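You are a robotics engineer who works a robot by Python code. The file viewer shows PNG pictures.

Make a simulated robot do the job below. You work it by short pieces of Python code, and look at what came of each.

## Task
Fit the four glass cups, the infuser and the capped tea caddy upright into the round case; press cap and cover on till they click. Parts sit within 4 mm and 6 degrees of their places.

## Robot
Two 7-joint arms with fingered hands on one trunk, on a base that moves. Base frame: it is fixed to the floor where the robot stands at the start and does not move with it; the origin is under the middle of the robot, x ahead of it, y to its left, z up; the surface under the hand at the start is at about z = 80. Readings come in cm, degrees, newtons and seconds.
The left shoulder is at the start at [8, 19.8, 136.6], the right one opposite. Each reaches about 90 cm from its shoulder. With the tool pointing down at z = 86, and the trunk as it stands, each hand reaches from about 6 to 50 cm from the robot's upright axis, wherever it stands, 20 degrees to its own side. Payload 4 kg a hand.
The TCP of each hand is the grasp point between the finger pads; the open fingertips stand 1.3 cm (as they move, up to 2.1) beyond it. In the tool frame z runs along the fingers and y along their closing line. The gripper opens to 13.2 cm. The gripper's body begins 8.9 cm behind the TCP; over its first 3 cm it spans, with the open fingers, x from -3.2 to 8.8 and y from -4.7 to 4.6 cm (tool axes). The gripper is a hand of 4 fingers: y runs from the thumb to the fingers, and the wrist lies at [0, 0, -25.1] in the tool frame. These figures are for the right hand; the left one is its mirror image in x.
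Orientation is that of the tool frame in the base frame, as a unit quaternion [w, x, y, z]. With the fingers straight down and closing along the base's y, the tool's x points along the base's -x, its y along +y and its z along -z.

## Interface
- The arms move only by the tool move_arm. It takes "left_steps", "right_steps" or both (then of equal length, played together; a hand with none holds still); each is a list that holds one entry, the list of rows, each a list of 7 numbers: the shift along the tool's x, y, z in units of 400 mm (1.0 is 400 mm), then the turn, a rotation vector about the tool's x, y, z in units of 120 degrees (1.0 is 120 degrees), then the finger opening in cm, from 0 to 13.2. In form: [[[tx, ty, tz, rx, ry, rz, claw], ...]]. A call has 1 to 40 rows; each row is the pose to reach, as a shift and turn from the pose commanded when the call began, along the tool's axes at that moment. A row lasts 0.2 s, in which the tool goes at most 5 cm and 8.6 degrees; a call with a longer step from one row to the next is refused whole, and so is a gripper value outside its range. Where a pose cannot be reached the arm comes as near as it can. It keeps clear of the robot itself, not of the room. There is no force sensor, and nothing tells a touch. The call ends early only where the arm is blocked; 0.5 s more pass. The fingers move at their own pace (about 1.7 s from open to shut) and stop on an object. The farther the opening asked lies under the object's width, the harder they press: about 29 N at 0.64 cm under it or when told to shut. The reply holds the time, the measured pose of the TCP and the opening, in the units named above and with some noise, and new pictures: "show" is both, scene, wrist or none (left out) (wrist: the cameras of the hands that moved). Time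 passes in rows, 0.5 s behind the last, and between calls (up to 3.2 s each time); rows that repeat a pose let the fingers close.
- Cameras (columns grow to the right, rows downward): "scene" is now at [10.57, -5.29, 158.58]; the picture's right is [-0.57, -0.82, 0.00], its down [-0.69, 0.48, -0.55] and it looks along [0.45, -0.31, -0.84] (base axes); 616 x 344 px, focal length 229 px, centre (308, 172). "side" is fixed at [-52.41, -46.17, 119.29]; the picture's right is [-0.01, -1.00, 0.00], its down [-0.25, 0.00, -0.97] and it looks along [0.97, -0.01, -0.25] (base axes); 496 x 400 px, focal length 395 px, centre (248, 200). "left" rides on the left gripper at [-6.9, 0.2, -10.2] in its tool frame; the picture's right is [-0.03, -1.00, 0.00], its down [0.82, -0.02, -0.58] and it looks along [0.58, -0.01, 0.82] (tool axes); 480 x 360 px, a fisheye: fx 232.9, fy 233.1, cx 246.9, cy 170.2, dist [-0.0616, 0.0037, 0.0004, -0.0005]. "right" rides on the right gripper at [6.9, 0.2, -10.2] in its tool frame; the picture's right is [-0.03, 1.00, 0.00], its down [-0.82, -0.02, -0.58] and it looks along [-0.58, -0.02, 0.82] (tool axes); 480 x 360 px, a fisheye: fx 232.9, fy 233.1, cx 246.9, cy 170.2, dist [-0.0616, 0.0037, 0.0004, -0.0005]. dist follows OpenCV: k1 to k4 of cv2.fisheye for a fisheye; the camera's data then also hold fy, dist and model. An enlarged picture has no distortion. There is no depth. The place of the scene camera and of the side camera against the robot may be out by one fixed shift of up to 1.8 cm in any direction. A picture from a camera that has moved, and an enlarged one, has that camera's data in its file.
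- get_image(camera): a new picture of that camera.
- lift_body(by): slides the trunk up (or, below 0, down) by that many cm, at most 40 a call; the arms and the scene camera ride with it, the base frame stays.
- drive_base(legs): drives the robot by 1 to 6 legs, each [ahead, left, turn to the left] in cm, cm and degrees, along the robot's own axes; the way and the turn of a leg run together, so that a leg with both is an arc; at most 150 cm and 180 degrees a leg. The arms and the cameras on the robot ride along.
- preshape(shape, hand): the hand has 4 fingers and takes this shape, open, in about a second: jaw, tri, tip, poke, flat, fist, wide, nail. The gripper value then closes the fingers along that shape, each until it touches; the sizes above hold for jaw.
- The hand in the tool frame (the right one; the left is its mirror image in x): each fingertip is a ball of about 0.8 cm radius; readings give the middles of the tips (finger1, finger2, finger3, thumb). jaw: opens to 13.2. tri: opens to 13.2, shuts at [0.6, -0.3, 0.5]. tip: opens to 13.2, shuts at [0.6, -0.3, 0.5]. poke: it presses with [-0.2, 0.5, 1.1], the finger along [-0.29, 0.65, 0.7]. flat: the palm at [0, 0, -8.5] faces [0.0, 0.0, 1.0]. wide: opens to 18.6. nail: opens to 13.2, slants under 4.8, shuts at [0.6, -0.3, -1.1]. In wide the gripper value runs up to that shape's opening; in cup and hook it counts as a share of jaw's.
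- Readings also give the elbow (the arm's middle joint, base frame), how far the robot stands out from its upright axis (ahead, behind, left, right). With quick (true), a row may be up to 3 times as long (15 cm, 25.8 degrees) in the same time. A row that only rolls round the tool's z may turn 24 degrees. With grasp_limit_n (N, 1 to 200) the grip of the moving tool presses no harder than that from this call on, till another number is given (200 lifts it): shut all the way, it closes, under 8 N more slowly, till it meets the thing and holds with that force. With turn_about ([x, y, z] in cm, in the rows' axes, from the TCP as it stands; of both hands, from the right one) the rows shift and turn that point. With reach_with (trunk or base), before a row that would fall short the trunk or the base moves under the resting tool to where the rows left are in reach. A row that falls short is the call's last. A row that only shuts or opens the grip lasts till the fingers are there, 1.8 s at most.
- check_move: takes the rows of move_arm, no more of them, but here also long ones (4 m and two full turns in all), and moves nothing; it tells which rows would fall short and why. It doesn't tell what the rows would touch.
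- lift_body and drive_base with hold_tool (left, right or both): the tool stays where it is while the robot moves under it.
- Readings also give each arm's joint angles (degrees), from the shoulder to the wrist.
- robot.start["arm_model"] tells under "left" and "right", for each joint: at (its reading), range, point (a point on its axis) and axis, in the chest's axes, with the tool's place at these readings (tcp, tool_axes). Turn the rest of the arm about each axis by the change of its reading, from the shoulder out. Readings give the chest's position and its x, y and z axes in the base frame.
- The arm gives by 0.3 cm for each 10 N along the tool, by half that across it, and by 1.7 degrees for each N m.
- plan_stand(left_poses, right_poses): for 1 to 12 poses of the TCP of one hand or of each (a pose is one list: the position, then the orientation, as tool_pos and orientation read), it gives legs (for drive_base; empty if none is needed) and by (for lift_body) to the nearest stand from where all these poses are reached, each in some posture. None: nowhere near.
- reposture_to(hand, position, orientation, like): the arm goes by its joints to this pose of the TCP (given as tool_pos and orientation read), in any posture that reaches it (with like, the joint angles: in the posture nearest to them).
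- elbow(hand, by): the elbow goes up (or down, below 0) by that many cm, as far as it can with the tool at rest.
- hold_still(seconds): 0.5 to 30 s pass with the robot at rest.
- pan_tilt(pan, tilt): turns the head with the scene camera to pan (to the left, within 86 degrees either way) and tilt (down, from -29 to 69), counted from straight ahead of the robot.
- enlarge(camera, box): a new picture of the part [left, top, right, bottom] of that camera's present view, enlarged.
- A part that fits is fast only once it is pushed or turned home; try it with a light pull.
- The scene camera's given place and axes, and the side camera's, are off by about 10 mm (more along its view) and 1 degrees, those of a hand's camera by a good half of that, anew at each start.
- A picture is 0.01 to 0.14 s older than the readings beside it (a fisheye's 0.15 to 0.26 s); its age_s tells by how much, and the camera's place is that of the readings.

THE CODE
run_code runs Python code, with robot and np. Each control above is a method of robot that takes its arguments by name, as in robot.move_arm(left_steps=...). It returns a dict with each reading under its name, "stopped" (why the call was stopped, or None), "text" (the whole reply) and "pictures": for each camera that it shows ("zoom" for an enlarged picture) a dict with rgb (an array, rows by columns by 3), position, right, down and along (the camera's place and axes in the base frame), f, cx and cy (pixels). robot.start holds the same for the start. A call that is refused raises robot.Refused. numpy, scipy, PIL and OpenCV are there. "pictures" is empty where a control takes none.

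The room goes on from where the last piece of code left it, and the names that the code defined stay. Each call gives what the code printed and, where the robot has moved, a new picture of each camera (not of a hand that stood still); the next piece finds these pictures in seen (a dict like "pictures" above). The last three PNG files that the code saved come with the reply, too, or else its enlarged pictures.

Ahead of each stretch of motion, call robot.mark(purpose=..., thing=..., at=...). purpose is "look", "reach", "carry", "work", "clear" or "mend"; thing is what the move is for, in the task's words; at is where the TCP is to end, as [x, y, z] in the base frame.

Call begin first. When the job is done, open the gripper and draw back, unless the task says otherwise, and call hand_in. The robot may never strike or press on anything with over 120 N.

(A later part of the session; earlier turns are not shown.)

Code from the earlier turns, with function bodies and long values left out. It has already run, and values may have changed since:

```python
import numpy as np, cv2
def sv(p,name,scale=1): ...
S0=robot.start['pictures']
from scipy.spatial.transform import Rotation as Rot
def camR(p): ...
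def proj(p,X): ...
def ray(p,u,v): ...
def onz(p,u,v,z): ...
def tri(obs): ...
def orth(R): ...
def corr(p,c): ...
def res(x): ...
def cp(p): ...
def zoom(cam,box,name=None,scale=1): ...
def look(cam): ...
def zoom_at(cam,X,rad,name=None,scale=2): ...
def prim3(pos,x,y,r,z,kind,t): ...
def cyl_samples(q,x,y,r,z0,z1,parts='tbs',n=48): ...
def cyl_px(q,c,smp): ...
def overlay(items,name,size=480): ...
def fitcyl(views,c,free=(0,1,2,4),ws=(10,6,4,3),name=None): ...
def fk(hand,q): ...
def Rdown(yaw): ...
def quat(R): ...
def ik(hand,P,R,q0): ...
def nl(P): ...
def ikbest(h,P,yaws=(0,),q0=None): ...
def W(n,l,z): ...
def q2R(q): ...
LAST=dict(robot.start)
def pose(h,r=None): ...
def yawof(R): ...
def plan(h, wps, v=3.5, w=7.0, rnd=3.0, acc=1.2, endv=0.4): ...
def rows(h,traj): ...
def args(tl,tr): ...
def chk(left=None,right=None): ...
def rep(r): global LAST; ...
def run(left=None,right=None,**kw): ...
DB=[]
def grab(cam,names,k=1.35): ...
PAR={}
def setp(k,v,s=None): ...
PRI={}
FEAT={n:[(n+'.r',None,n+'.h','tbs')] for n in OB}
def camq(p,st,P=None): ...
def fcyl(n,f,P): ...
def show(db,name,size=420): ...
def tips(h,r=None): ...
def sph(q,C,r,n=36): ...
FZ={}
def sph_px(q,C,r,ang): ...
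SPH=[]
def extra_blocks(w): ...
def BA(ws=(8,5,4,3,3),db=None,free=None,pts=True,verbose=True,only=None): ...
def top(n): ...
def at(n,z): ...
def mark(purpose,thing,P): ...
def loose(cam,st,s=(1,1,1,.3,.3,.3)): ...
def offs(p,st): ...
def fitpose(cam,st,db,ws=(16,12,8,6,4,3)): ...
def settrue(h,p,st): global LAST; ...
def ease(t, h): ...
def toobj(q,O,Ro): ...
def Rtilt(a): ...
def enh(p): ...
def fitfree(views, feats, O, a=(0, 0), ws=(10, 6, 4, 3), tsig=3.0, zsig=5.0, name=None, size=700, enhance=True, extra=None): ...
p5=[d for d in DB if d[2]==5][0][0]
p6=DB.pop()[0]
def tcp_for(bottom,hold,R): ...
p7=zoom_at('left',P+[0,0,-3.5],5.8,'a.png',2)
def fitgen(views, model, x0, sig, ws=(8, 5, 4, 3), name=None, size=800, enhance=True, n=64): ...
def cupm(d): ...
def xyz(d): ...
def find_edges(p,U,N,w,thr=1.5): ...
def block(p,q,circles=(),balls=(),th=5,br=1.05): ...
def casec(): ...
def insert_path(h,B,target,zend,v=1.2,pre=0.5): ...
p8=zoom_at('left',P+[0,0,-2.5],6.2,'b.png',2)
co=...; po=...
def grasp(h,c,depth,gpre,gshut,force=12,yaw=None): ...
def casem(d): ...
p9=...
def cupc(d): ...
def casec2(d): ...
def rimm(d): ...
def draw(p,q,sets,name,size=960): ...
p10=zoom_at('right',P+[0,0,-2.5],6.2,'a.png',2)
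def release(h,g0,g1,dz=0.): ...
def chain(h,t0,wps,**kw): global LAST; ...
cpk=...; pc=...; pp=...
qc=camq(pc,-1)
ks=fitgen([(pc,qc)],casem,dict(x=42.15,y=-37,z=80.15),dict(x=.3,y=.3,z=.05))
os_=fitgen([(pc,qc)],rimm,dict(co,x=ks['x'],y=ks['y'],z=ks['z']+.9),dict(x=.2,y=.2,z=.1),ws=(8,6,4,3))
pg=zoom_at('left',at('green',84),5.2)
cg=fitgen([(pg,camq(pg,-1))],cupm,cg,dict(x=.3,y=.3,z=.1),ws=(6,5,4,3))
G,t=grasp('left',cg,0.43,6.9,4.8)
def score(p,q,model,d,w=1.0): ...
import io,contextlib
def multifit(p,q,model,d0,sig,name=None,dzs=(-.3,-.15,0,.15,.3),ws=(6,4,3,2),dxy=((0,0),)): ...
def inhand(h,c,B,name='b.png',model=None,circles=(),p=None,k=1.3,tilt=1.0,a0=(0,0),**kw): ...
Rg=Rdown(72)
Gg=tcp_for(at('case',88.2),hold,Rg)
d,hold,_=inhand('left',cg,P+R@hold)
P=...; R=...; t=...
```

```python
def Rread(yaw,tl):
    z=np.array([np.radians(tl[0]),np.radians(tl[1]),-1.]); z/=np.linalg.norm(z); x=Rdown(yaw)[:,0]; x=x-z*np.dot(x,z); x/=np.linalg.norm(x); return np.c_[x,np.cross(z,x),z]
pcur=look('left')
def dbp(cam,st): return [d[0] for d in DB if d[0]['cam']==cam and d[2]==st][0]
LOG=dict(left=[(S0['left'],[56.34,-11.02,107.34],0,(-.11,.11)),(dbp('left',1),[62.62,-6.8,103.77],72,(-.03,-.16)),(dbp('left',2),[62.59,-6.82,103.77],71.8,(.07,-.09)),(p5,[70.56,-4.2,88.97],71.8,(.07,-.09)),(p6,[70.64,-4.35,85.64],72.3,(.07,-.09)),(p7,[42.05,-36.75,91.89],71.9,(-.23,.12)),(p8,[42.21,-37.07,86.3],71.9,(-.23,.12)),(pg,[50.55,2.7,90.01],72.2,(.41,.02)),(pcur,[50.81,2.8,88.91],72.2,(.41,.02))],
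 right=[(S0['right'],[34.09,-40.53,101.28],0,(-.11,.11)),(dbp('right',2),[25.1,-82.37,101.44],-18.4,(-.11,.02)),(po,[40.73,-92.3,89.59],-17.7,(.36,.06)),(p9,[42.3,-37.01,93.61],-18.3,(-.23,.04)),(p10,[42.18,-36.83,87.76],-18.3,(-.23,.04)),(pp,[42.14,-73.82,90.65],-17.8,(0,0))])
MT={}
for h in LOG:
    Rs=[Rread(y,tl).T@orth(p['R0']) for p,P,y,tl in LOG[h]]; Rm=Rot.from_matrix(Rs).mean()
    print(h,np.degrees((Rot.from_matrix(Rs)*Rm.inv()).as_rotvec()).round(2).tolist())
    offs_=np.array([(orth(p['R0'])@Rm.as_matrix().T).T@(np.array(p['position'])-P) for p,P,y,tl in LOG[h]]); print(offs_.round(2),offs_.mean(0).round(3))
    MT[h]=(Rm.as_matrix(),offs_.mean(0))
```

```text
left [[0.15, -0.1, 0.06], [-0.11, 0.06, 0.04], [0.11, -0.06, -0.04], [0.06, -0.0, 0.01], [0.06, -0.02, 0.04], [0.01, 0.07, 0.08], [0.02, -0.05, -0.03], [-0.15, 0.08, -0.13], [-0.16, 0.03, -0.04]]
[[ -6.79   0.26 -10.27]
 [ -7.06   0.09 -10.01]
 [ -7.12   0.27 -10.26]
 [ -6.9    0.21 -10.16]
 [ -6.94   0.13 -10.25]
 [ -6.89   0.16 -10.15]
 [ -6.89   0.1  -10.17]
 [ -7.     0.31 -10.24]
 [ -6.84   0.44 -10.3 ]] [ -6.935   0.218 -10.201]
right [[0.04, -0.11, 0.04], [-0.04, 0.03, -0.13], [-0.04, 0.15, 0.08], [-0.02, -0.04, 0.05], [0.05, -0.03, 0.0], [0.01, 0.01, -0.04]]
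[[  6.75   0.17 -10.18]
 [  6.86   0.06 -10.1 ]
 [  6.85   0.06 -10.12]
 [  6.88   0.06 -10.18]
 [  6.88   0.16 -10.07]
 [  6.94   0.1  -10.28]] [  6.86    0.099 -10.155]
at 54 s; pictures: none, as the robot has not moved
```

```python
MT['left']=(MT['left'][0],np.array([-6.92,.19,-10.19])); MT['right']=(MT['right'][0],np.array([6.89,.16,-10.17]))
def toolpose(p):
    Rm,o=MT[p['cam']]; R=orth(p['R0'])@Rm.T; return np.asarray(p['position'],float)-R@o,R
def sync(h,p=None):
    global LAST
    p=p or look(h); P,R=toolpose(p); LAST=dict(LAST); LAST[h+'_tool_pos']=P; LAST[h+'_orientation']=quat(R); return P,R
SPH2=[]
for h,yy,tp4 in (('left',6.40,[(-1,1),(1,1),(1,-1),(-1,-1)]),('right',7.4,[(1,1),(-1,1),(-1,-1),(1,-1)])):
    for i,tp in enumerate(tp4):
        p=FZ[h,i][0]; P,R=toolpose(p); C=P+R@np.array([tp[0]*1.8,tp[1]*yy,.5])
        leftside=np.dot(C-p['position'],p['R0'][:,0])<0
        SPH2.append((p,2,C,np.linspace(-110,20,14) if leftside else np.linspace(-200,-70,14)))
SPH=SPH2+SPH[8:]
for k in PRI:
    if isinstance(k,tuple) and len(k)==3 and k[0]!='side': PRI[k]=(0,.1 if k[2]<3 else .12)
for p_,n_,st in ((pg,'green',11),(po,'orange',12),(pp,'pink',13)):
    p_['block']=None; DB.append((p_,n_,st))
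    for i in range(6): PAR[(p_['cam'],st,i)]=0.; PRI[(p_['cam'],st,i)]=(0,.1 if i<3 else .12)
for n in ('clear','green','pink','orange'):
    setp(n+'.ri',PAR[n+'.r']-.26,.05); setp(n+'.rb',PAR[n+'.r']-.05,.05)
    FEAT[n]=[(n+'.r',None,n+'.h','fs'),(n+'.rb',None,n+'.h','b')]
for p_,n,st in DB:
    if st in (5,11,12,13) and p_['f']>400: p_['feat']=FEAT[n]+[(n+'.ri',None,n+'.h','t')]
SD=BA(ws=(8,6,5,4,3,3))
for k in sorted({k[:2] for k in PAR if isinstance(k,tuple) and len(k)==3 and k[1] in(0,1,2,5,11,12,13)}): print(k,np.round([PAR[k+(i,)] for i in range(6)],2))
def inhand(h,c,hold,name='b.png',model=None,circles=(),p=None,k=1.3,tilt=1.0,a0=(0,0),**kw):
    P,R=sync(h)
    if p is None: p=zoom_at(h,P-[0,0,c['h']*.35],np.hypot(c['r'],c['h']/2)*k)
    q=camq(p,-1); block(p,q,circles,tips(h),th=4); B=P+R@np.asarray(hold,float); a=np.degrees(-R[:2,2])+a0
    d=multifit(p,q,model or cupm,dict(c,x=B[0],y=B[1],z=B[2],ax=a[0],ay=a[1]),dict(x=.3,y=.3,z=.3,ax=tilt,ay=tilt),name=name,**kw)
    hold=R.T@(xyz(d)-P); print('hold',hold.round(2),'tilt nl',nl(np.array([d['ax'],d['ay']])).round(2),'depth',round(c['h']-hold[2]+.5,2)); return d,hold,p
d,hold,_=inhand('left',cg,[0,0,6.7],dxy=((0,0),(.15,0),(-.15,0),(0,.15),(0,-.15)),dzs=(-.15,0,.15))
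```

```text
med res 0.44
scene [-0.57 -0.39  0.22  0.43 -0.68 -0.02] [0.13 0.19 0.11 0.13 0.1  0.1 ]
side [ 0.37  0.49  2.16 -0.49 -0.01  0.43] [0.16 0.11 0.09 0.07 0.08 0.03]
left [ 0.06 -0.14  0.51 -0.29 -0.04  0.01] [0.05 0.05 0.07 0.1  0.11 0.1 ]
right [-0.35 -0.03 -1.34  0.14  0.69  0.37] [0.04 0.04 0.05 0.13 0.11 0.09]

caddy.h=8.48(5.00) caddy.hn=9.06(0.04) caddy.r=1.83(0.02) caddy.rn=1.33(0.03) caddy.x=53.72(0.09) caddy.y=-86.61(0.06) 
cap.h=1.24(0.04) cap.r=1.86(0.01) cap.x=31.32(0.08) cap.y=-89.65(0.06) 
case.h=3.94(0.04) case.ht=5.01(0.03) case.r=4.90(0.01) case.ri=4.29(0.02) case.rl=4.57(0.02) case.x=42.32(0.05) case.y=-36.90(0.05) 
clear.h=5.74(0.05) clear.r=4.15(0.01) clear.rb=4.10(0.02) clear.ri=3.88(0.02) clear.x=70.59(0.07) clear.y=-4.12(0.07) 
cover.h=9.14(5.00) cover.kh=11.24(0.05) cover.kr=1.36(0.03) cover.r=4.98(0.01) cover.x=45.87(0.06) cover.y=-19.55(0.05) 
green.h=6.71(0.05) green.r=3.23(0.01) green.rb=3.15(0.02) green.ri=2.97(0.02) green.x=50.75(0.06) green.y=2.81(0.07) 
inf.h=7.63(0.04) inf.r=2.31(0.01) inf.ri=2.05(0.02) inf.x=50.16(0.06) inf.y=-8.25(0.06) 
orange.h=6.22(0.05) orange.r=3.69(0.01) orange.rb=3.59(0.03) orange.ri=3.42(0.02) orange.x=40.75(0.08) orange.y=-92.36(0.06) 
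pink.h=7.24(0.04) pink.r=2.77(0.01) pink.rb=2.65(0.03) pink.ri=2.51(0.02) pink.x=42.11(0.07) pink.y=-73.89(0.05) 
teal.h=4.94(0.03) teal.r=2.98(0.01) teal.ri=2.66(0.02) teal.x=58.08(0.08) teal.y=-76.76(0.05) 
zt=80.09(0.05) 
('left', 0) [-0.01 -0.04 -0.02  0.01 -0.02 -0.02]
('left', 1) [-0.01  0.06 -0.08 -0.04  0.02 -0.05]
('left', 2) [ 0.04  0.07  0.12 -0.05  0.01  0.05]
('left', 5) [-0.05 -0.02 -0.07  0.02 -0.03  0.01]
('left', 11) [-0.03 -0.1  -0.02  0.03 -0.01 -0.  ]
('right', 0) [0.   0.01 0.02 0.03 0.03 0.04]
('right', 2) [ 0.02 -0.04 -0.04  0.01  0.05 -0.  ]
('right', 12) [ 0.01 -0.01  0.01 -0.01  0.01  0.  ]
('right', 13) [ 0.    0.    0.03 -0.01  0.    0.  ]
('scene', 0) [ 0.05 -0.02  0.04  0.03  0.01  0.  ]
('scene', 1) [ 0.02 -0.01  0.01  0.01  0.04 -0.03]
('scene', 2) [-0.08  0.03 -0.05 -0.02 -0.07  0.02]
('side', 0) [ 0.  0. -0. -0.  0.  0.]
[(np.float64(0.58), np.float64(82.34)), (np.float64(0.58), np.float64(82.33)), (np.float64(0.58), np.float64(82.34)), (np.float64(0.58), np.float64(82.33)), (np.float64(0.58), np.float64(82.33)), (np.float64(0.58), np.float64(82.33))]
x=50.69(0.03) y=2.76(0.02) z=82.33(0.04) ax=0.11(0.29) ay=0.11(0.21) res 0.22
hold [ 0.01 -0.12  6.68] tilt nl [0.07 0.14] depth 0.39
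at 54 s; pictures: b.png
```

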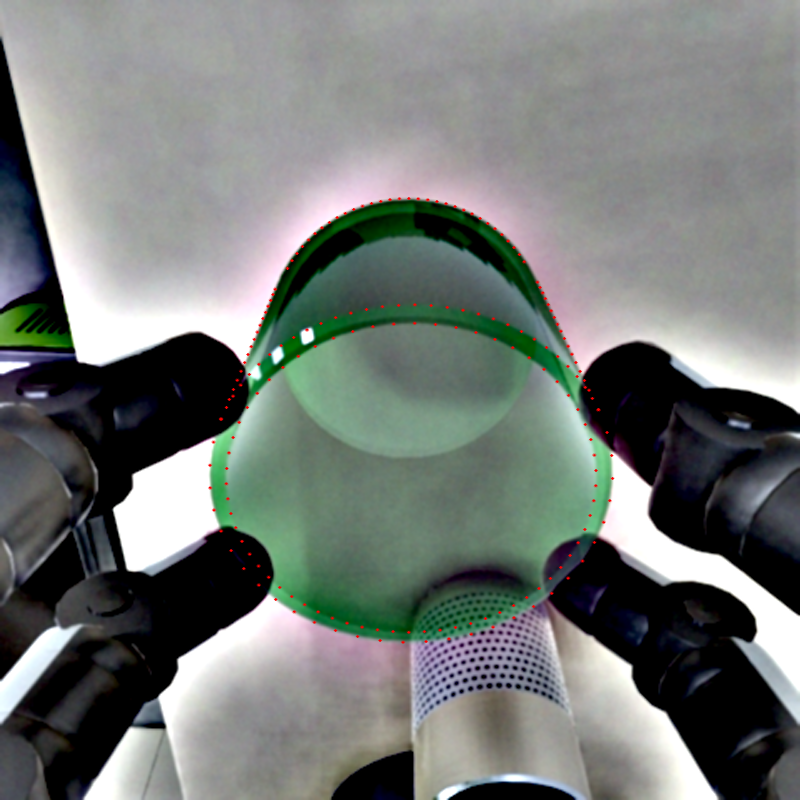

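```python
CASE=np.array([42.28,-36.95,80.1])
Gg=tcp_for(CASE+[0,0,8.05],hold,Rdown(72))
t=ease(plan('left',[(at('green',96.5),72,None),(W(55.5,6,100),72,None),(W(57,-9,100),72,None),(Gg+[0,0,4.5],72,None),(Gg,72,None)],rnd=3.5),'left')
for p,_,_ in t: print(nl(p).round(1),p[2].round(1),end='; ')
def align(h,c,hold,prev,zprev,model=None,tmodel=None,rad=5.7,others=(),**kw):
    P,R=sync(h); p=zoom_at(h,P+[0,0,-c['h']*.5-1.8],rad); q=camq(p,-1); p['block']=None
    k=multifit(p,q,casem,dict(x=CASE[0],y=CASE[1],z=CASE[2]),dict(x=.3,y=.3,z=.2),ws=(12,8,5,3,2),dzs=(0,))
    d,hold,_=inhand(h,c,hold,p=p,circles=casec2(k),model=model,name=None,dzs=(-.12,0,.12),**kw)
    block(p,q,casec2(k)+cupc(d),tips(h),th=3)
    tg=multifit(p,q,tmodel or rimm,dict(prev,x=k['x'],y=k['y'],z=k['z']+zprev,ax=0,ay=0),dict(x=.15,y=.15,z=.06),ws=(5,4,3,2),dzs=(0,),dxy=((0,0),(.13,0),(-.13,0),(0,.13),(0,-.13)))
    print('held-case',nl(xyz(d)-xyz(k)).round(2),'rim-case',nl(xyz(tg)-xyz(k)).round(2),round(tg['z']-k['z'],2),'gap',round(d['z']-tg['z']-tg['h'],2))
    draw(p,q,[(casec2(k)[:1]+casec2(k)[4:5],(0,255,0)),(cupc(d),(255,0,0)),(cupc(tg)[1:],(255,255,0))],'a.png'); sv(p,'b.png',2)
    return k,d,tg,hold,p
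if chk(left=t):
    mark('carry','green glass cup',Gg-[0,0,6.3]); run(left=t)
    k,d,tg,hold,p11=align('left',cg,hold,co,.9)
```

```text
[47.2 18.3] 90.2; [47.3 18.3] 92.6; [47.8 17.7] 95.5; [49.1 15.8] 97.2; [50.9 13. ] 98.0; [52.8 10.2] 98.8; [54.5  7.3] 99.6; [55.6  4.1] 99.9; [56.   0.7] 100.0; [56.4 -2.8] 100.0; [56.7 -6.3] 100.0; [56.4 -9.7] 99.9; [ 55.4 -12.9] 99.8; [ 54.  -16.1] 99.6; [ 52.9 -18.8] 99.5; [ 52.1 -20.6] 98.9; [ 51.7 -21.6] 97.8; [ 51.5 -22.1] 96.6; [ 51.5 -22.1] 95.5; [ 51.5 -22.1] 95.0; [ 51.5 -22.1] 94.8; [ 51.5 -22.1] 94.8; 22 0 rows: every row is in reach
t 59.3 stopped None chest [5.32, -33.44, 137.97]
  left [ 42.29 -37.    94.81] nl [ 51.65 -22.12] yaw 71.9 tilt [-0.09 -0.07] w 5.05 q [-22.3, -35.7, 62.5, 87.0, 118.0, 150.4, -39.8]
  right [ 42.08 -73.93  90.75] nl [ 62.87 -57.31] yaw -17.8 tilt [0. 0.] w 6.63 q [10.4, -5.6, 37.5, 78.2, 124.5, 142.1, 23.7]
[(np.float64(0.65), np.float64(80.04))]
x=42.29(0.01) y=-37.00(0.01) z=80.03(0.05) res 0.48
[(np.float64(0.53), np.float64(88.04)), (np.float64(0.52), np.float64(88.04)), (np.float64(0.33), np.float64(88.41))]
x=42.26(0.02) y=-37.03(0.02) z=88.04(0.03) ax=0.29(0.26) ay=0.45(0.17) res 0.24
hold [-0.02 -0.15  6.66] tilt nl [0.13 0.52] depth 0.42
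[(np.float64(0.36), np.float64(80.94)), (np.float64(0.36), np.float64(80.94)), (np.float64(0.22), np.float64(80.93)), (np.float64(0.22), np.float64(80.92)), (np.float64(0.2), np.float64(80.93))]
x=42.19(0.02) y=-37.11(0.02) z=80.95(0.05) res 0.26
held-case [-0.02 -0.04] rim-case [-0.07 -0.14] 0.92 gap 0.94
at 59 s; pictures: scene, left, side, a.png, b.png
```

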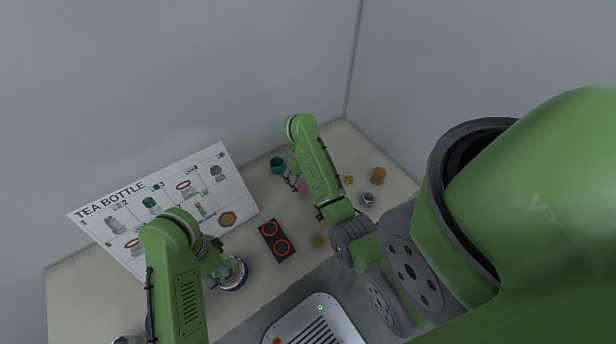

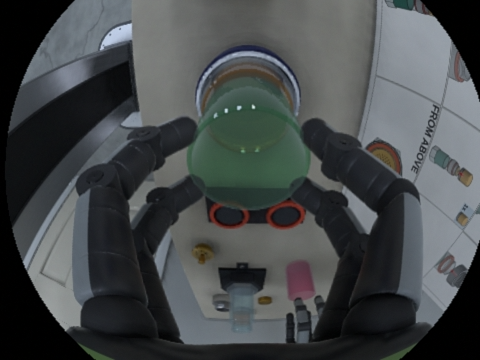

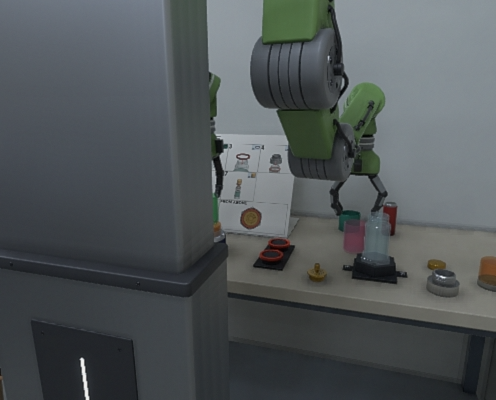

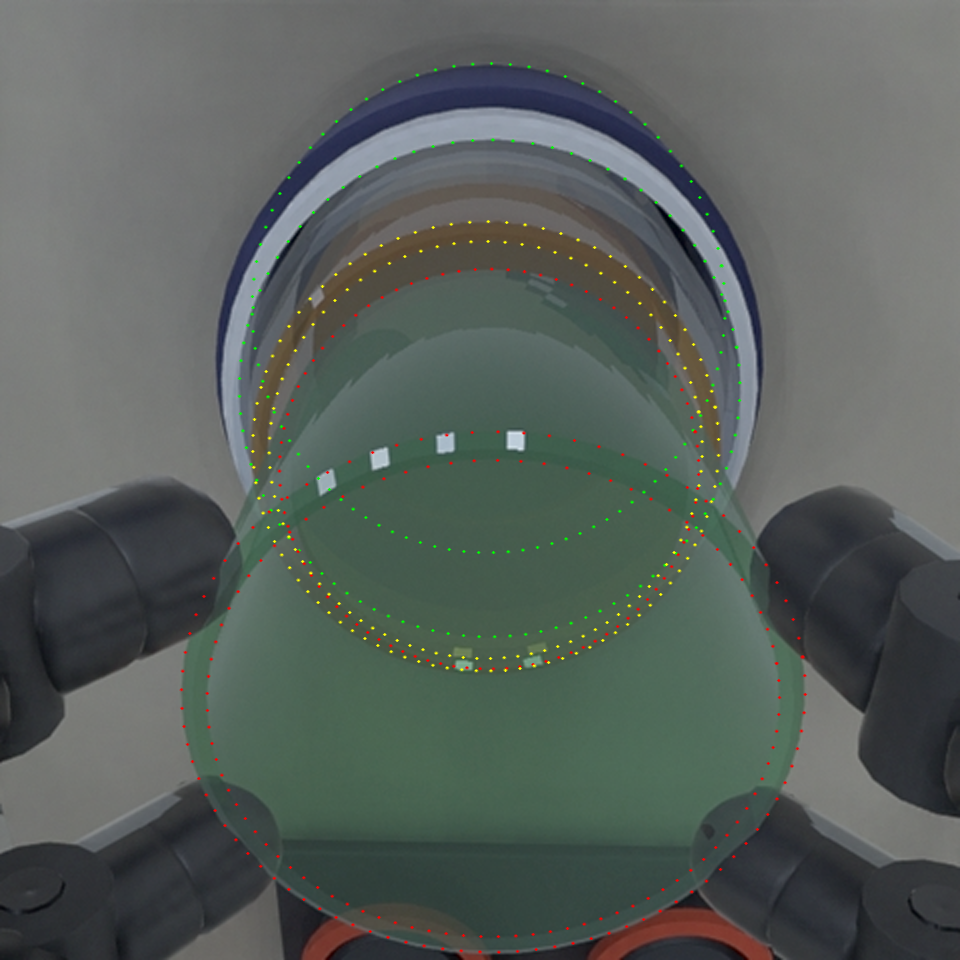

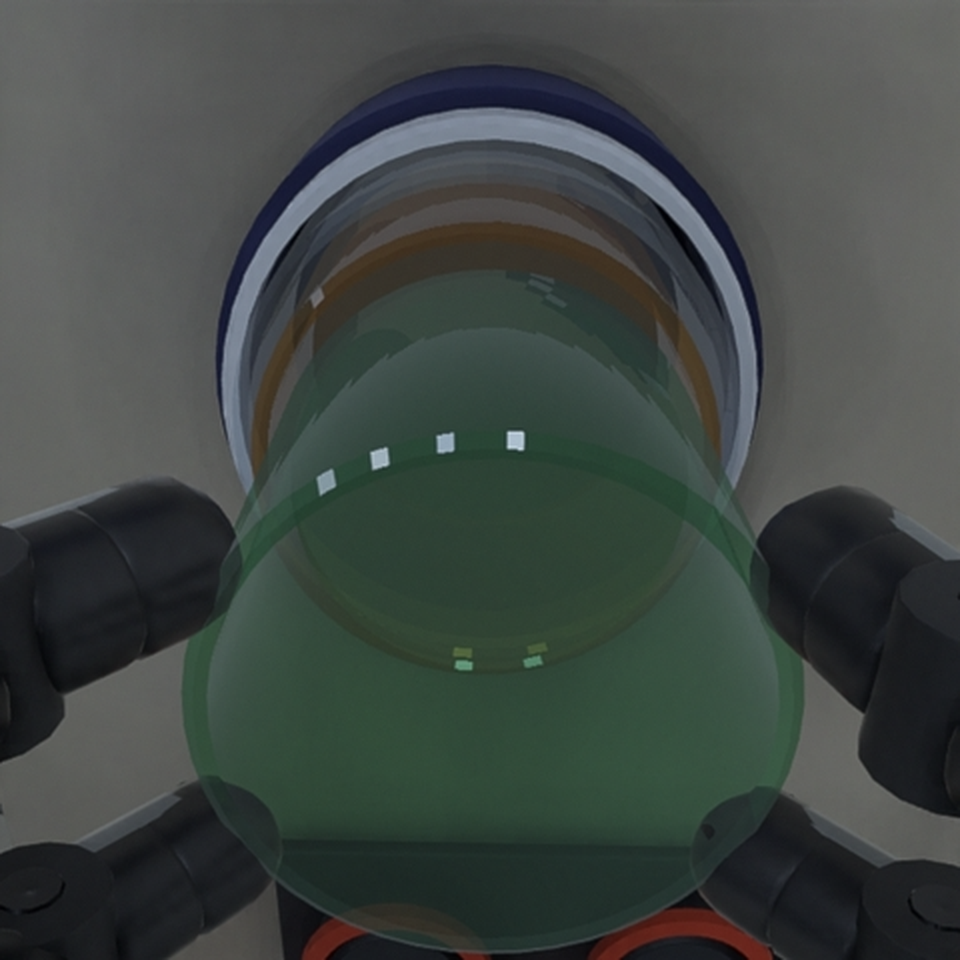

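```python
def insert2(h,d,tg,k,zend,entry=.75,final=.25,**kw):
    e=xyz(k)+(xyz(tg)-xyz(k))*entry; f=xyz(k)+(xyz(tg)-xyz(k))*final
    t=insert_path(h,xyz(d),e,zend,**kw); z0=pose(h)[0][2]; dd=np.r_[(f-e)[:2],0]
    return [(p+dd*np.clip((z0-p[2]-2.5)/3,0,1),R,g) for p,R,g in t]
t=insert2('left',d,tg,k,tg['z']+tg['h']+1.2); print(t[-1][0][2]-hold[2]-k['z'])
mark('carry','green glass cup',t[-1][0]); run(left=t)
P,R=sync('left'); p12=zoom_at('left',P+[0,0,-2.5],6.2,'a.png',2)
k2=fitgen([(p12,camq(p12,-1))],casem,dict(x=k['x'],y=k['y'],z=k['z']),dict(x=.3,y=.3,z=.2),ws=(12,8,5,3,2)); B=P+R@hold; print(nl(B-xyz(k2)),B[2]-k2['z'])
```

```text
1.605977434710809
t 62.2 stopped None chest [5.4, -33.42, 137.89]
  left [ 42.21 -37.07  88.73] nl [ 51.6  -22.21] yaw 71.9 tilt [-0.12 -0.23] w 5.08 q [-22.2, -29.3, 46.8, 89.6, 129.0, 136.2, -28.9]
  right [ 42.06 -73.92  90.75] nl [ 62.84 -57.3 ] yaw -17.8 tilt [0. 0.] w 6.63 q [10.3, -5.5, 37.4, 78.1, 124.5, 142.0, 23.7]
x=42.42(0.02) y=-36.98(0.01) z=80.12(0.05) res 0.40
[ 0.03039533 -0.02718594] 1.9592571057554267
at 62 s; pictures: scene, left, side, a.png
```

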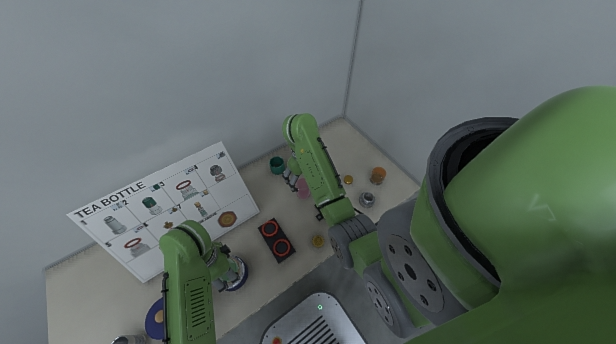

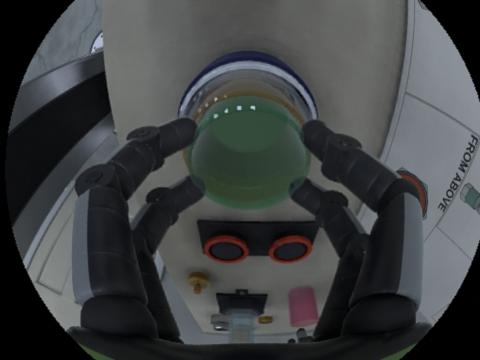

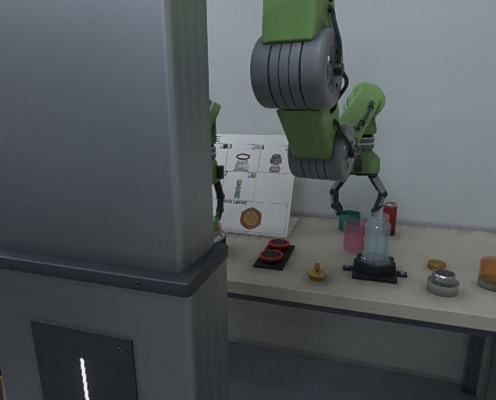

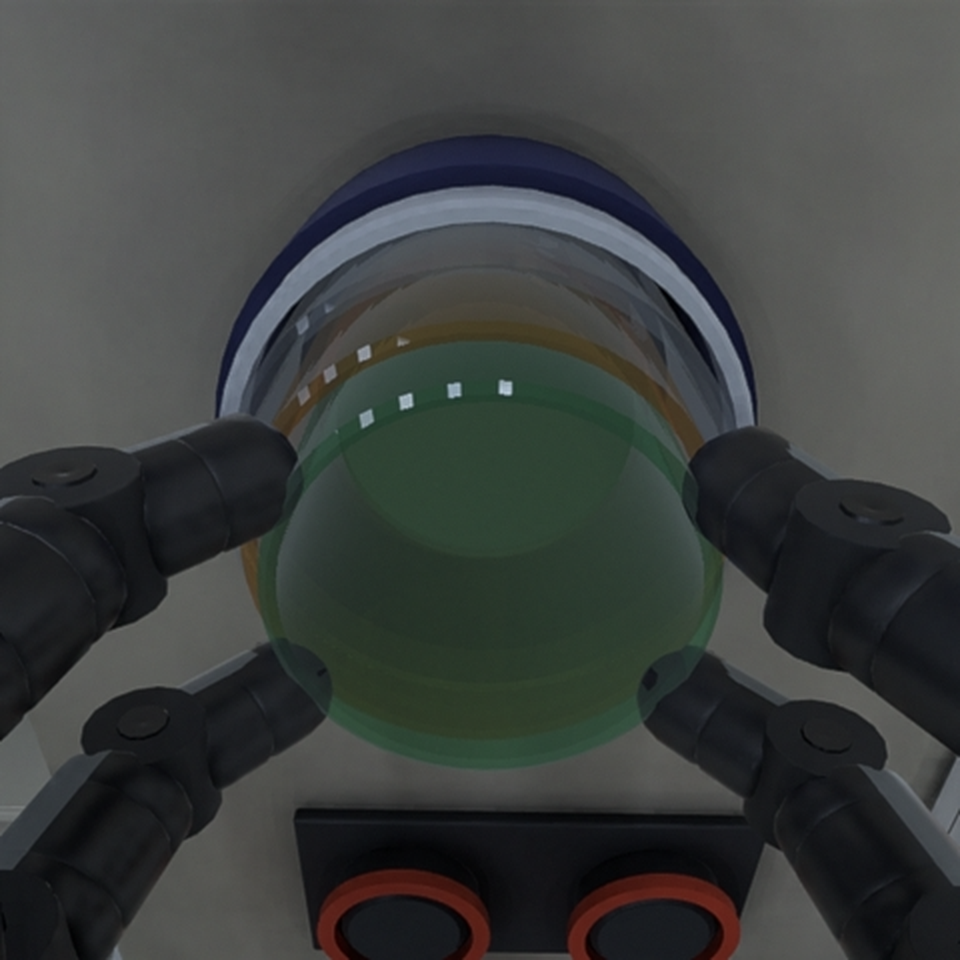

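```python
P,R=pose('left'); G=at('inf',91.0)
t=chain('left',release('left',5.3,6.8),[(P+[0,0,7],72,6.8),(W(56,-9,96),72,6),(W(54,4,96),72,5.6),(G+[0,0,4],72,5.5),(G,72,5.5)],rnd=3.0,v=3.5)
t=ease(t,'left')
for p,_,_ in t: print(nl(p).round(1),p[2].round(1),end='; ')
def stackcheck(c,z,name='a.png',model=None):
    pc=zoom_at('scene',CASE+[0,0,5],7.5,name,2); qc=camq(pc,-1); ks=fitgen([(pc,qc)],casem,dict(x=42.15,y=-37,z=80.1),dict(x=.3,y=.3,z=.02))
    block(pc,qc,casec2(ks),th=3); o=multifit(pc,qc,model or rimm,dict(c,x=ks['x'],y=ks['y'],z=ks['z']+z,ax=0,ay=0),dict(x=.2,y=.2,z=.03),ws=(6,4,3),dzs=(0,),dxy=((0,0),(.15,0),(-.15,0),(0,.15),(0,-.15)))
    print('top-case',nl(xyz(o)-xyz(ks)).round(2),round(o['z']-ks['z'],2))
if chk(left=t):
    mark('clear','green glass cup',G); run(left=t)
    stackcheck(cg,1.33)
    pi=zoom_at('left',at('inf',85),4.8,'b.png',2)
```

```text
[ 51.7 -22.1] 88.7; [ 51.7 -22.1] 88.7; [ 51.7 -22.1] 88.7; [ 51.7 -22.1] 89.9; [ 51.7 -22.1] 92.3; [ 51.9 -21.3] 95.0; [ 52.8 -18.7] 95.8; [ 53.9 -15.4] 95.9; [ 55. -12.] 95.9; [55.6 -8.7] 96.0; [55.4 -5.3] 96.0; [54.9 -1.8] 96.0; [54.3  1.6] 96.0; [53.2  4.3] 95.8; [51.7  6.2] 95.3; [50.8  7.2] 94.2; [50.3  7.6] 93.0; [50.3  7.7] 91.8; [50.3  7.7] 91.2; [50.3  7.7] 91.0; [50.3  7.7] 91.0; 21 0 rows: every row is in reach
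t 66.9 stopped None chest [5.42, -33.4, 138.01]
  left [50.14 -8.2  90.86] nl [50.22  7.7 ] yaw 71.8 tilt [0.25 0.04] w 5.47 q [34.4, -34.3, 63.2, 76.9, 130.6, 133.7, -83.7]
  right [ 42.08 -73.89  90.77] nl [ 62.85 -57.27] yaw -17.8 tilt [0. 0.] w 6.63 q [10.4, -5.6, 37.5, 78.2, 124.5, 142.1, 23.7]
x=42.18(0.02) y=-37.10(0.01) z=80.10(0.02) res 0.74
[(np.float64(0.47), np.float64(81.43)), (np.float64(0.47), np.float64(81.43)), (np.float64(0.47), np.float64(81.43)), (np.float64(0.47), np.float64(81.43)), (np.float64(0.46), np.float64(81.43))]
x=42.26(0.02) y=-37.08(0.02) z=81.43(0.03) res 0.24
top-case [0.07 0.04] 1.33
at 67 s; pictures: scene, left, side, a.png, b.png
```

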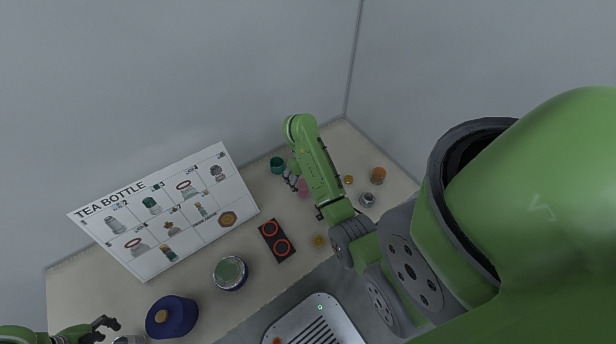

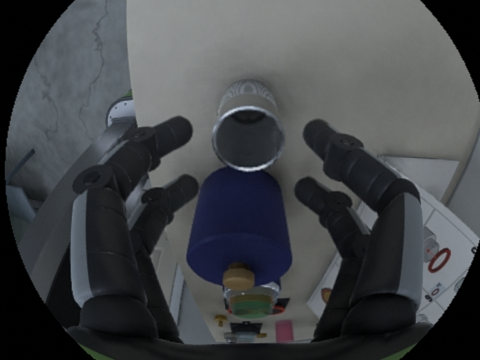

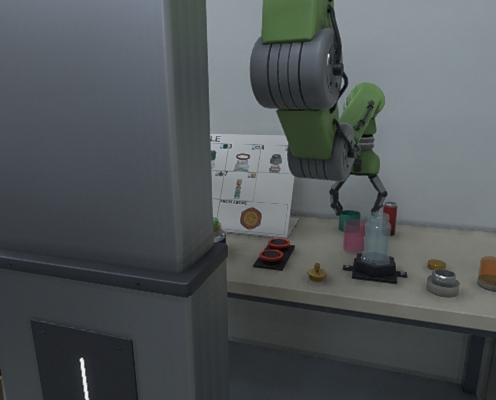

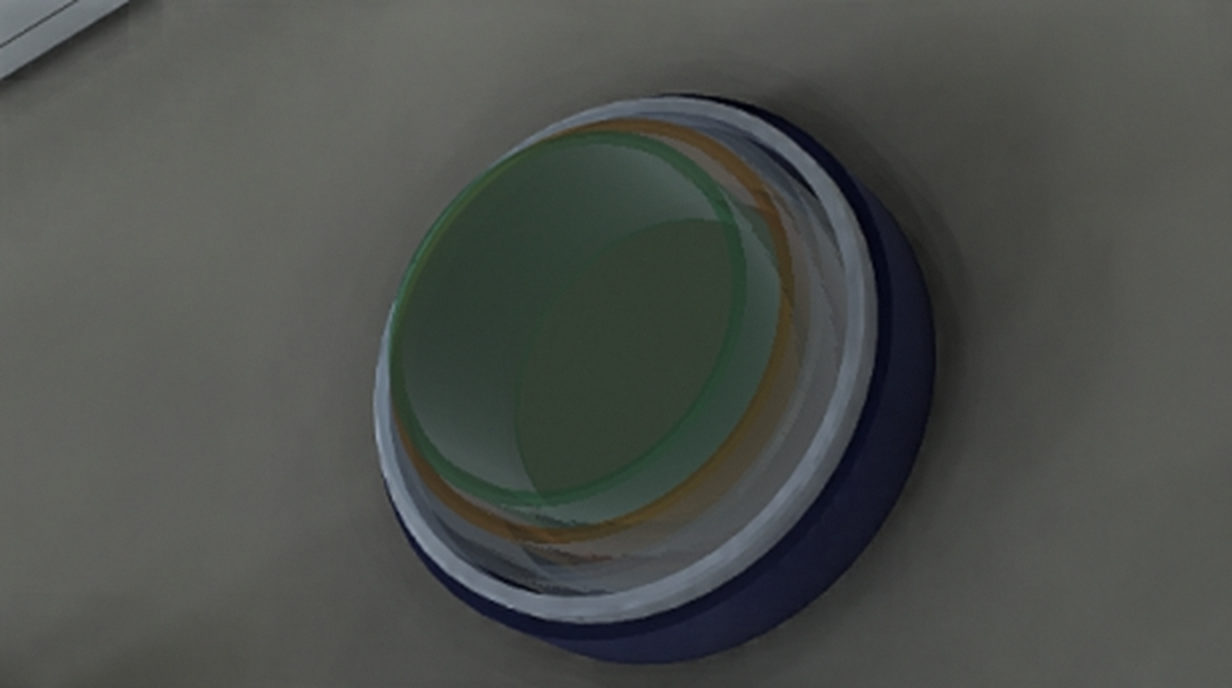

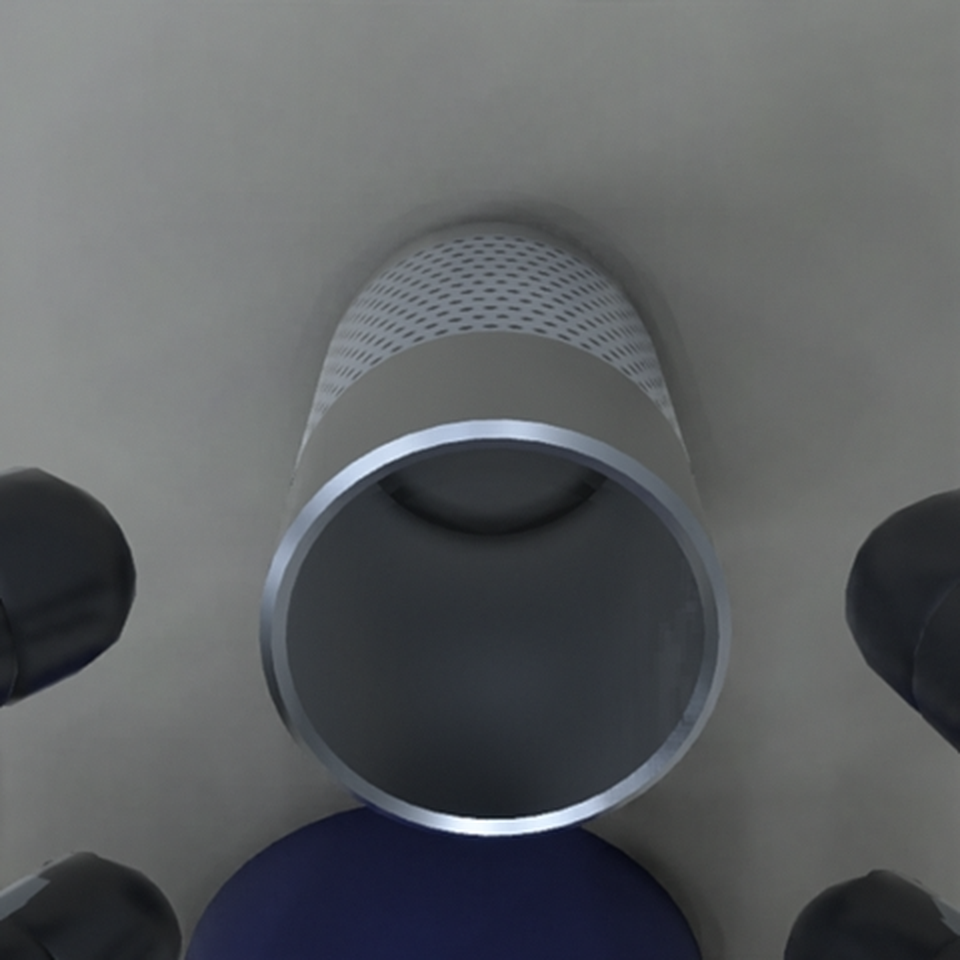

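```python
sync('right'); pp=zoom_at('right',at('pink',84),5.2)
cpk=multifit(pp,camq(pp,-1),cupm,cpk,dict(x=.3,y=.3,z=.2),dzs=(0,),ws=(10,6,4,3))
G,t=grasp('right',cpk,0.38,5.9,3.75)
mark('reach','pink glass cup',G); run(right=t,grasp_limit_n=12); print(LAST['right_fingertips'])
d,hold,_=inhand('right',cpk,[0,0,cpk['h']+.12],dzs=(-.15,0,.15),dxy=((0,0),(.12,0),(-.12,0),(0,.12),(0,-.12)),name='c.png')
P,R=pose('right'); Gp=tcp_for(CASE+[0,0,1.33+6.58+.95],hold,Rdown(-18))
t=ease(plan('right',[(P+[0,0,9],-18,None),(W(57,-40,99),-18,None),(Gp+[0,0,3.5],-18,None),(Gp,-18,None)],rnd=3.0,v=3.5),'right')
for p,_,_ in t: print(nl(p).round(1),p[2].round(1),end='; ')
if .25<cpk['h']-hold[2]+.5<.6 and chk(right=t):
    mark('carry','pink glass cup',Gp-[0,0,6.8]); run(right=t)
    k,d,tg,hold,p13=align('right',cpk,hold,cg,1.33)
```

```text
[(np.float64(0.89), np.float64(80.24))]
x=42.07(0.01) y=-73.92(0.01) z=80.24(0.03) res 0.24
t 70.1 stopped None chest [5.43, -33.4, 138.01]
  left [50.13 -8.2  90.85] nl [50.21  7.69] yaw 71.8 tilt [0.19 0.13] w 5.47 q [34.4, -34.4, 63.2, 76.9, 130.6, 133.7, -83.7]
  right [ 42.21 -73.79  87.4 ] nl [ 62.95 -57.13] yaw -17.8 tilt [0. 0.] w 4.15 q [10.2, -3.8, 31.0, 78.4, 130.5, 133.7, 29.8]
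[[1.77, 2.57, 0.42], [-1.78, 2.74, 0.47], [-1.74, -2.73, 0.48], [1.89, -2.65, 0.43]]
[(np.float64(0.52), np.float64(80.17)), (np.float64(0.51), np.float64(80.16)), (np.float64(0.51), np.float64(80.16)), (np.float64(0.51), np.float64(80.16)), (np.float64(0.51), np.float64(80.17)), (np.float64(0.51), np.float64(80.16))]
x=42.20(0.03) y=-73.91(0.03) z=80.16(0.04) ax=0.32(0.21) ay=-0.08(0.27) res 0.23
hold [ 0.   -0.04  7.18] tilt nl [0.33 0.03] depth 0.43
[ 63.  -57.2] 88.5; [ 63.  -57.2] 90.9; [ 62.9 -57.1] 94.3; [ 62.4 -55.5] 96.4; [ 61.3 -52.5] 97.1; [ 60.2 -49.2] 97.6; [ 59.1 -46. ] 98.1; [ 57.9 -42.7] 98.6; [ 56.8 -39.4] 99.0; [ 55.8 -36.1] 99.1; [ 54.8 -32.7] 99.3; [ 53.8 -29.4] 99.4; [ 53.  -26.6] 99.5; [ 52.3 -24.2] 99.5; [ 51.9 -22.8] 98.8; [ 51.6 -22.1] 98.0; [ 51.6 -22. ] 96.8; [ 51.6 -22. ] 96.3; [ 51.6 -22. ] 96.1; [ 51.6 -22. ] 96.1; 0 20 rows: every row is in reach
t 74.6 stopped None chest [5.47, -33.22, 137.83]
  left [50.1  -8.13 90.72] nl [50.16  7.75] yaw 71.8 tilt [ 0.16 -0.03] w 5.47 q [34.4, -34.3, 63.2, 76.9, 130.6, 133.6, -83.7]
  right [ 42.32 -36.77  96.19] nl [ 51.61 -21.89] yaw -17.8 tilt [0. 0.] w 4.13 q [-45.0, -9.3, 49.5, 76.7, 110.0, 159.3, 64.6]
[(np.float64(0.55), np.float64(80.09))]
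x=42.39(0.02) y=-36.82(0.01) z=80.09(0.07) res 0.62
[(np.float64(0.42), np.float64(88.93)), (np.float64(0.42), np.float64(88.93)), (np.float64(0.42), np.float64(88.93))]
x=42.51(0.03) y=-36.72(0.03) z=88.93(0.03) ax=-0.44(0.19) ay=0.09(0.27) res 0.23
hold [-0.09 -0.02  7.18] tilt nl [-0.44 -0.05] depth 0.43
[(np.float64(0.34), np.float64(81.43)), (np.float64(0.34), np.float64(81.43)), (np.float64(0.34), np.float64(81.43)), (np.float64(0.34), np.float64(81.43)), (np.float64(0.22), np.float64(81.43))]
x=42.41(0.02) y=-36.82(0.02) z=81.44(0.06) res 0.35
held-case [0.08 0.13] rim-case [0.02 0.01] 1.35 gap 0.91
at 75 s; pictures: scene, right, side, c.png, a.png, b.png
```

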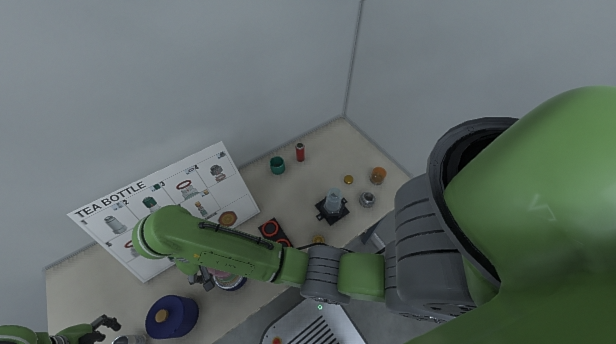

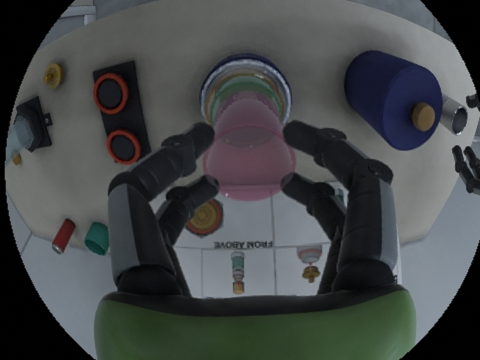

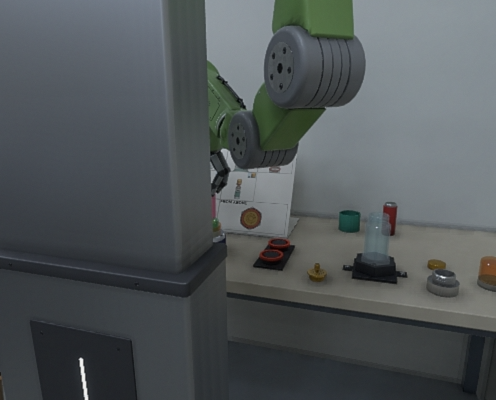

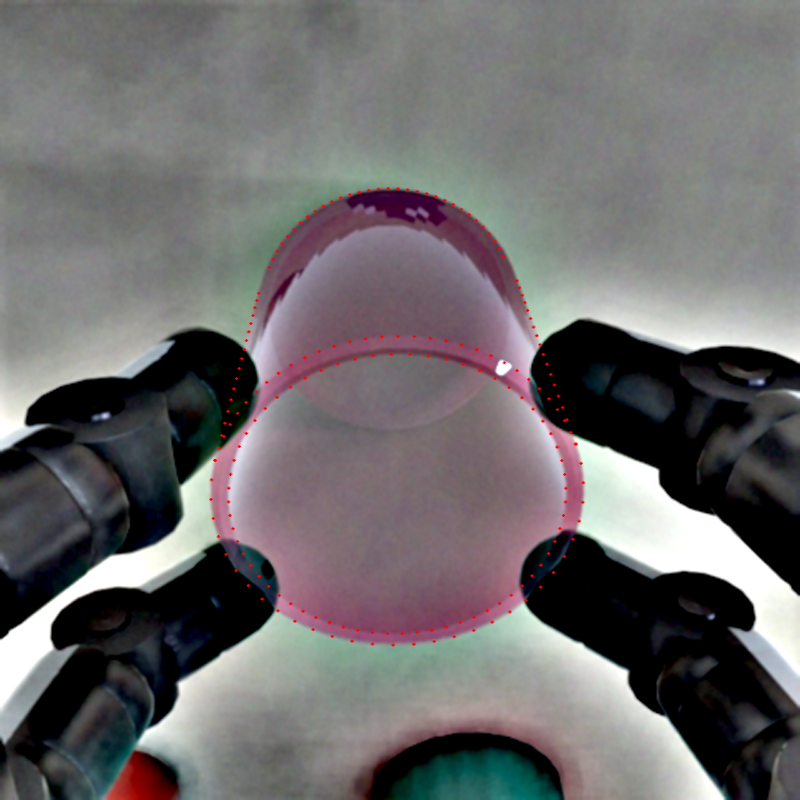

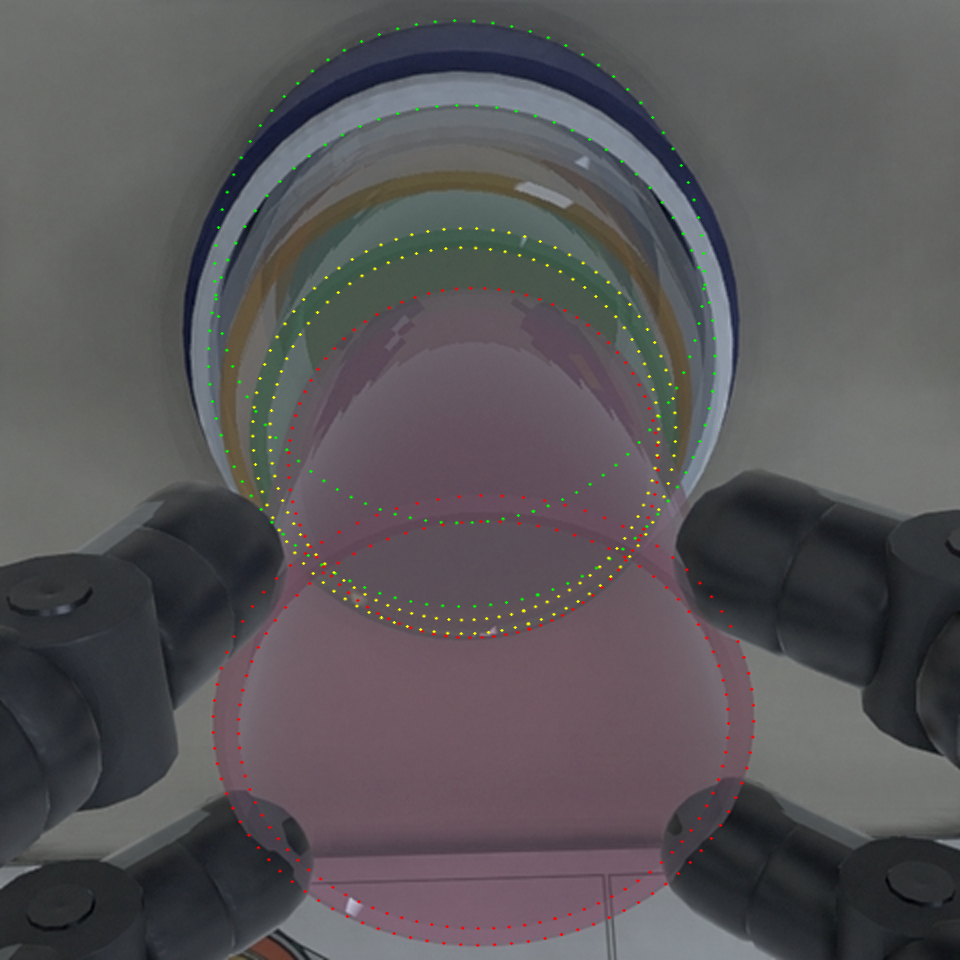

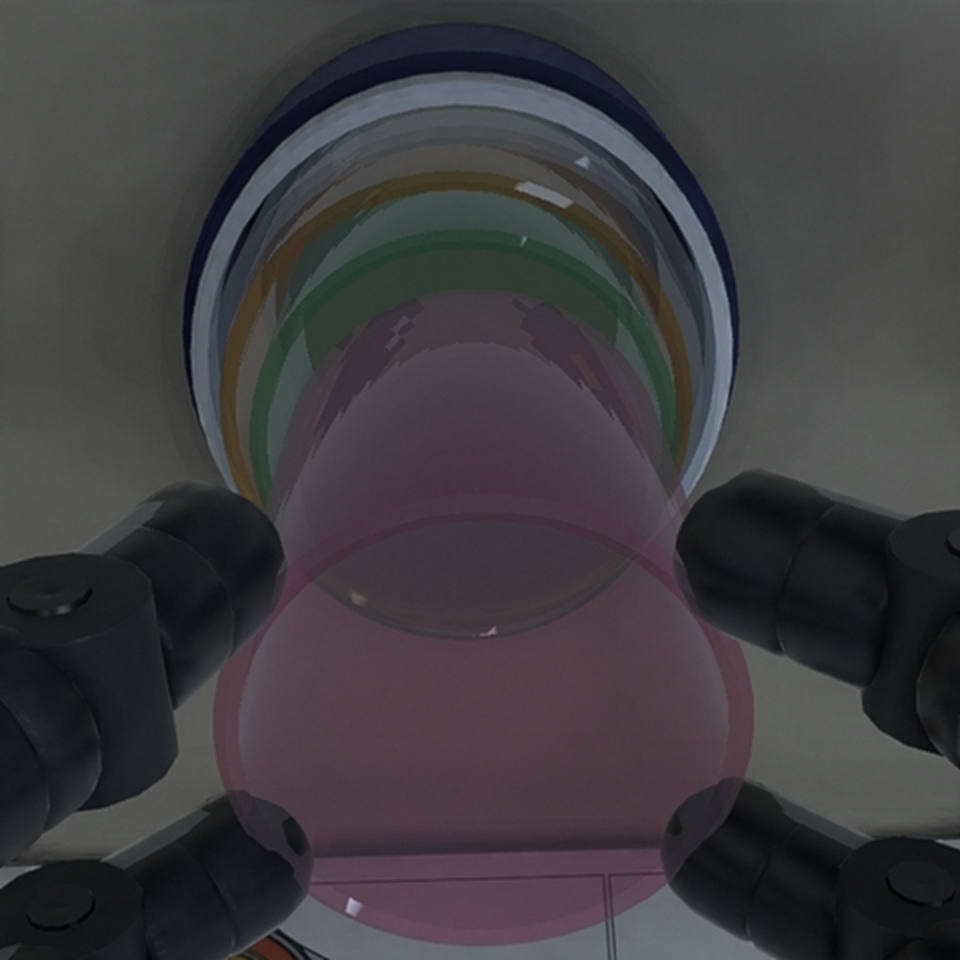

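```python
t=insert2('right',d,tg,k,tg['z']+tg['h']+1.33); print(t[-1][0][2]-hold[2]-k['z'])
mark('carry','pink glass cup',t[-1][0]); run(right=t)
def seated(h,k,hold):
    P,R=sync(h); p=zoom_at(h,P+[0,0,-3],6.2,'a.png',2)
    k2=fitgen([(p,camq(p,-1))],casem,dict(x=k['x'],y=k['y'],z=k['z']),dict(x=.3,y=.3,z=.2),ws=(12,8,5,3,2)); B=P+R@hold; print('held-case',nl(B-xyz(k2)).round(2),round(B[2]-k2['z'],2)); return p
p14=seated('right',k,hold)
```

```text
2.074663728371604
t 77.5 stopped None chest [5.34, -33.38, 138.39]
  left [50.09 -8.12 90.71] nl [50.15  7.76] yaw 71.8 tilt [ 0.16 -0.03] w 5.47 q [34.3, -34.0, 62.5, 76.8, 131.1, 133.0, -83.2]
  right [ 42.31 -36.8   89.64] nl [ 51.61 -21.92] yaw -17.9 tilt [0.24 0.08] w 4.13 q [-44.8, -4.6, 31.9, 81.8, 126.0, 140.0, 80.4]
x=42.41(0.02) y=-36.80(0.01) z=80.04(0.07) res 0.56
held-case [ 0.07 -0.02] 2.29
at 78 s; pictures: scene, right, side, a.png
```

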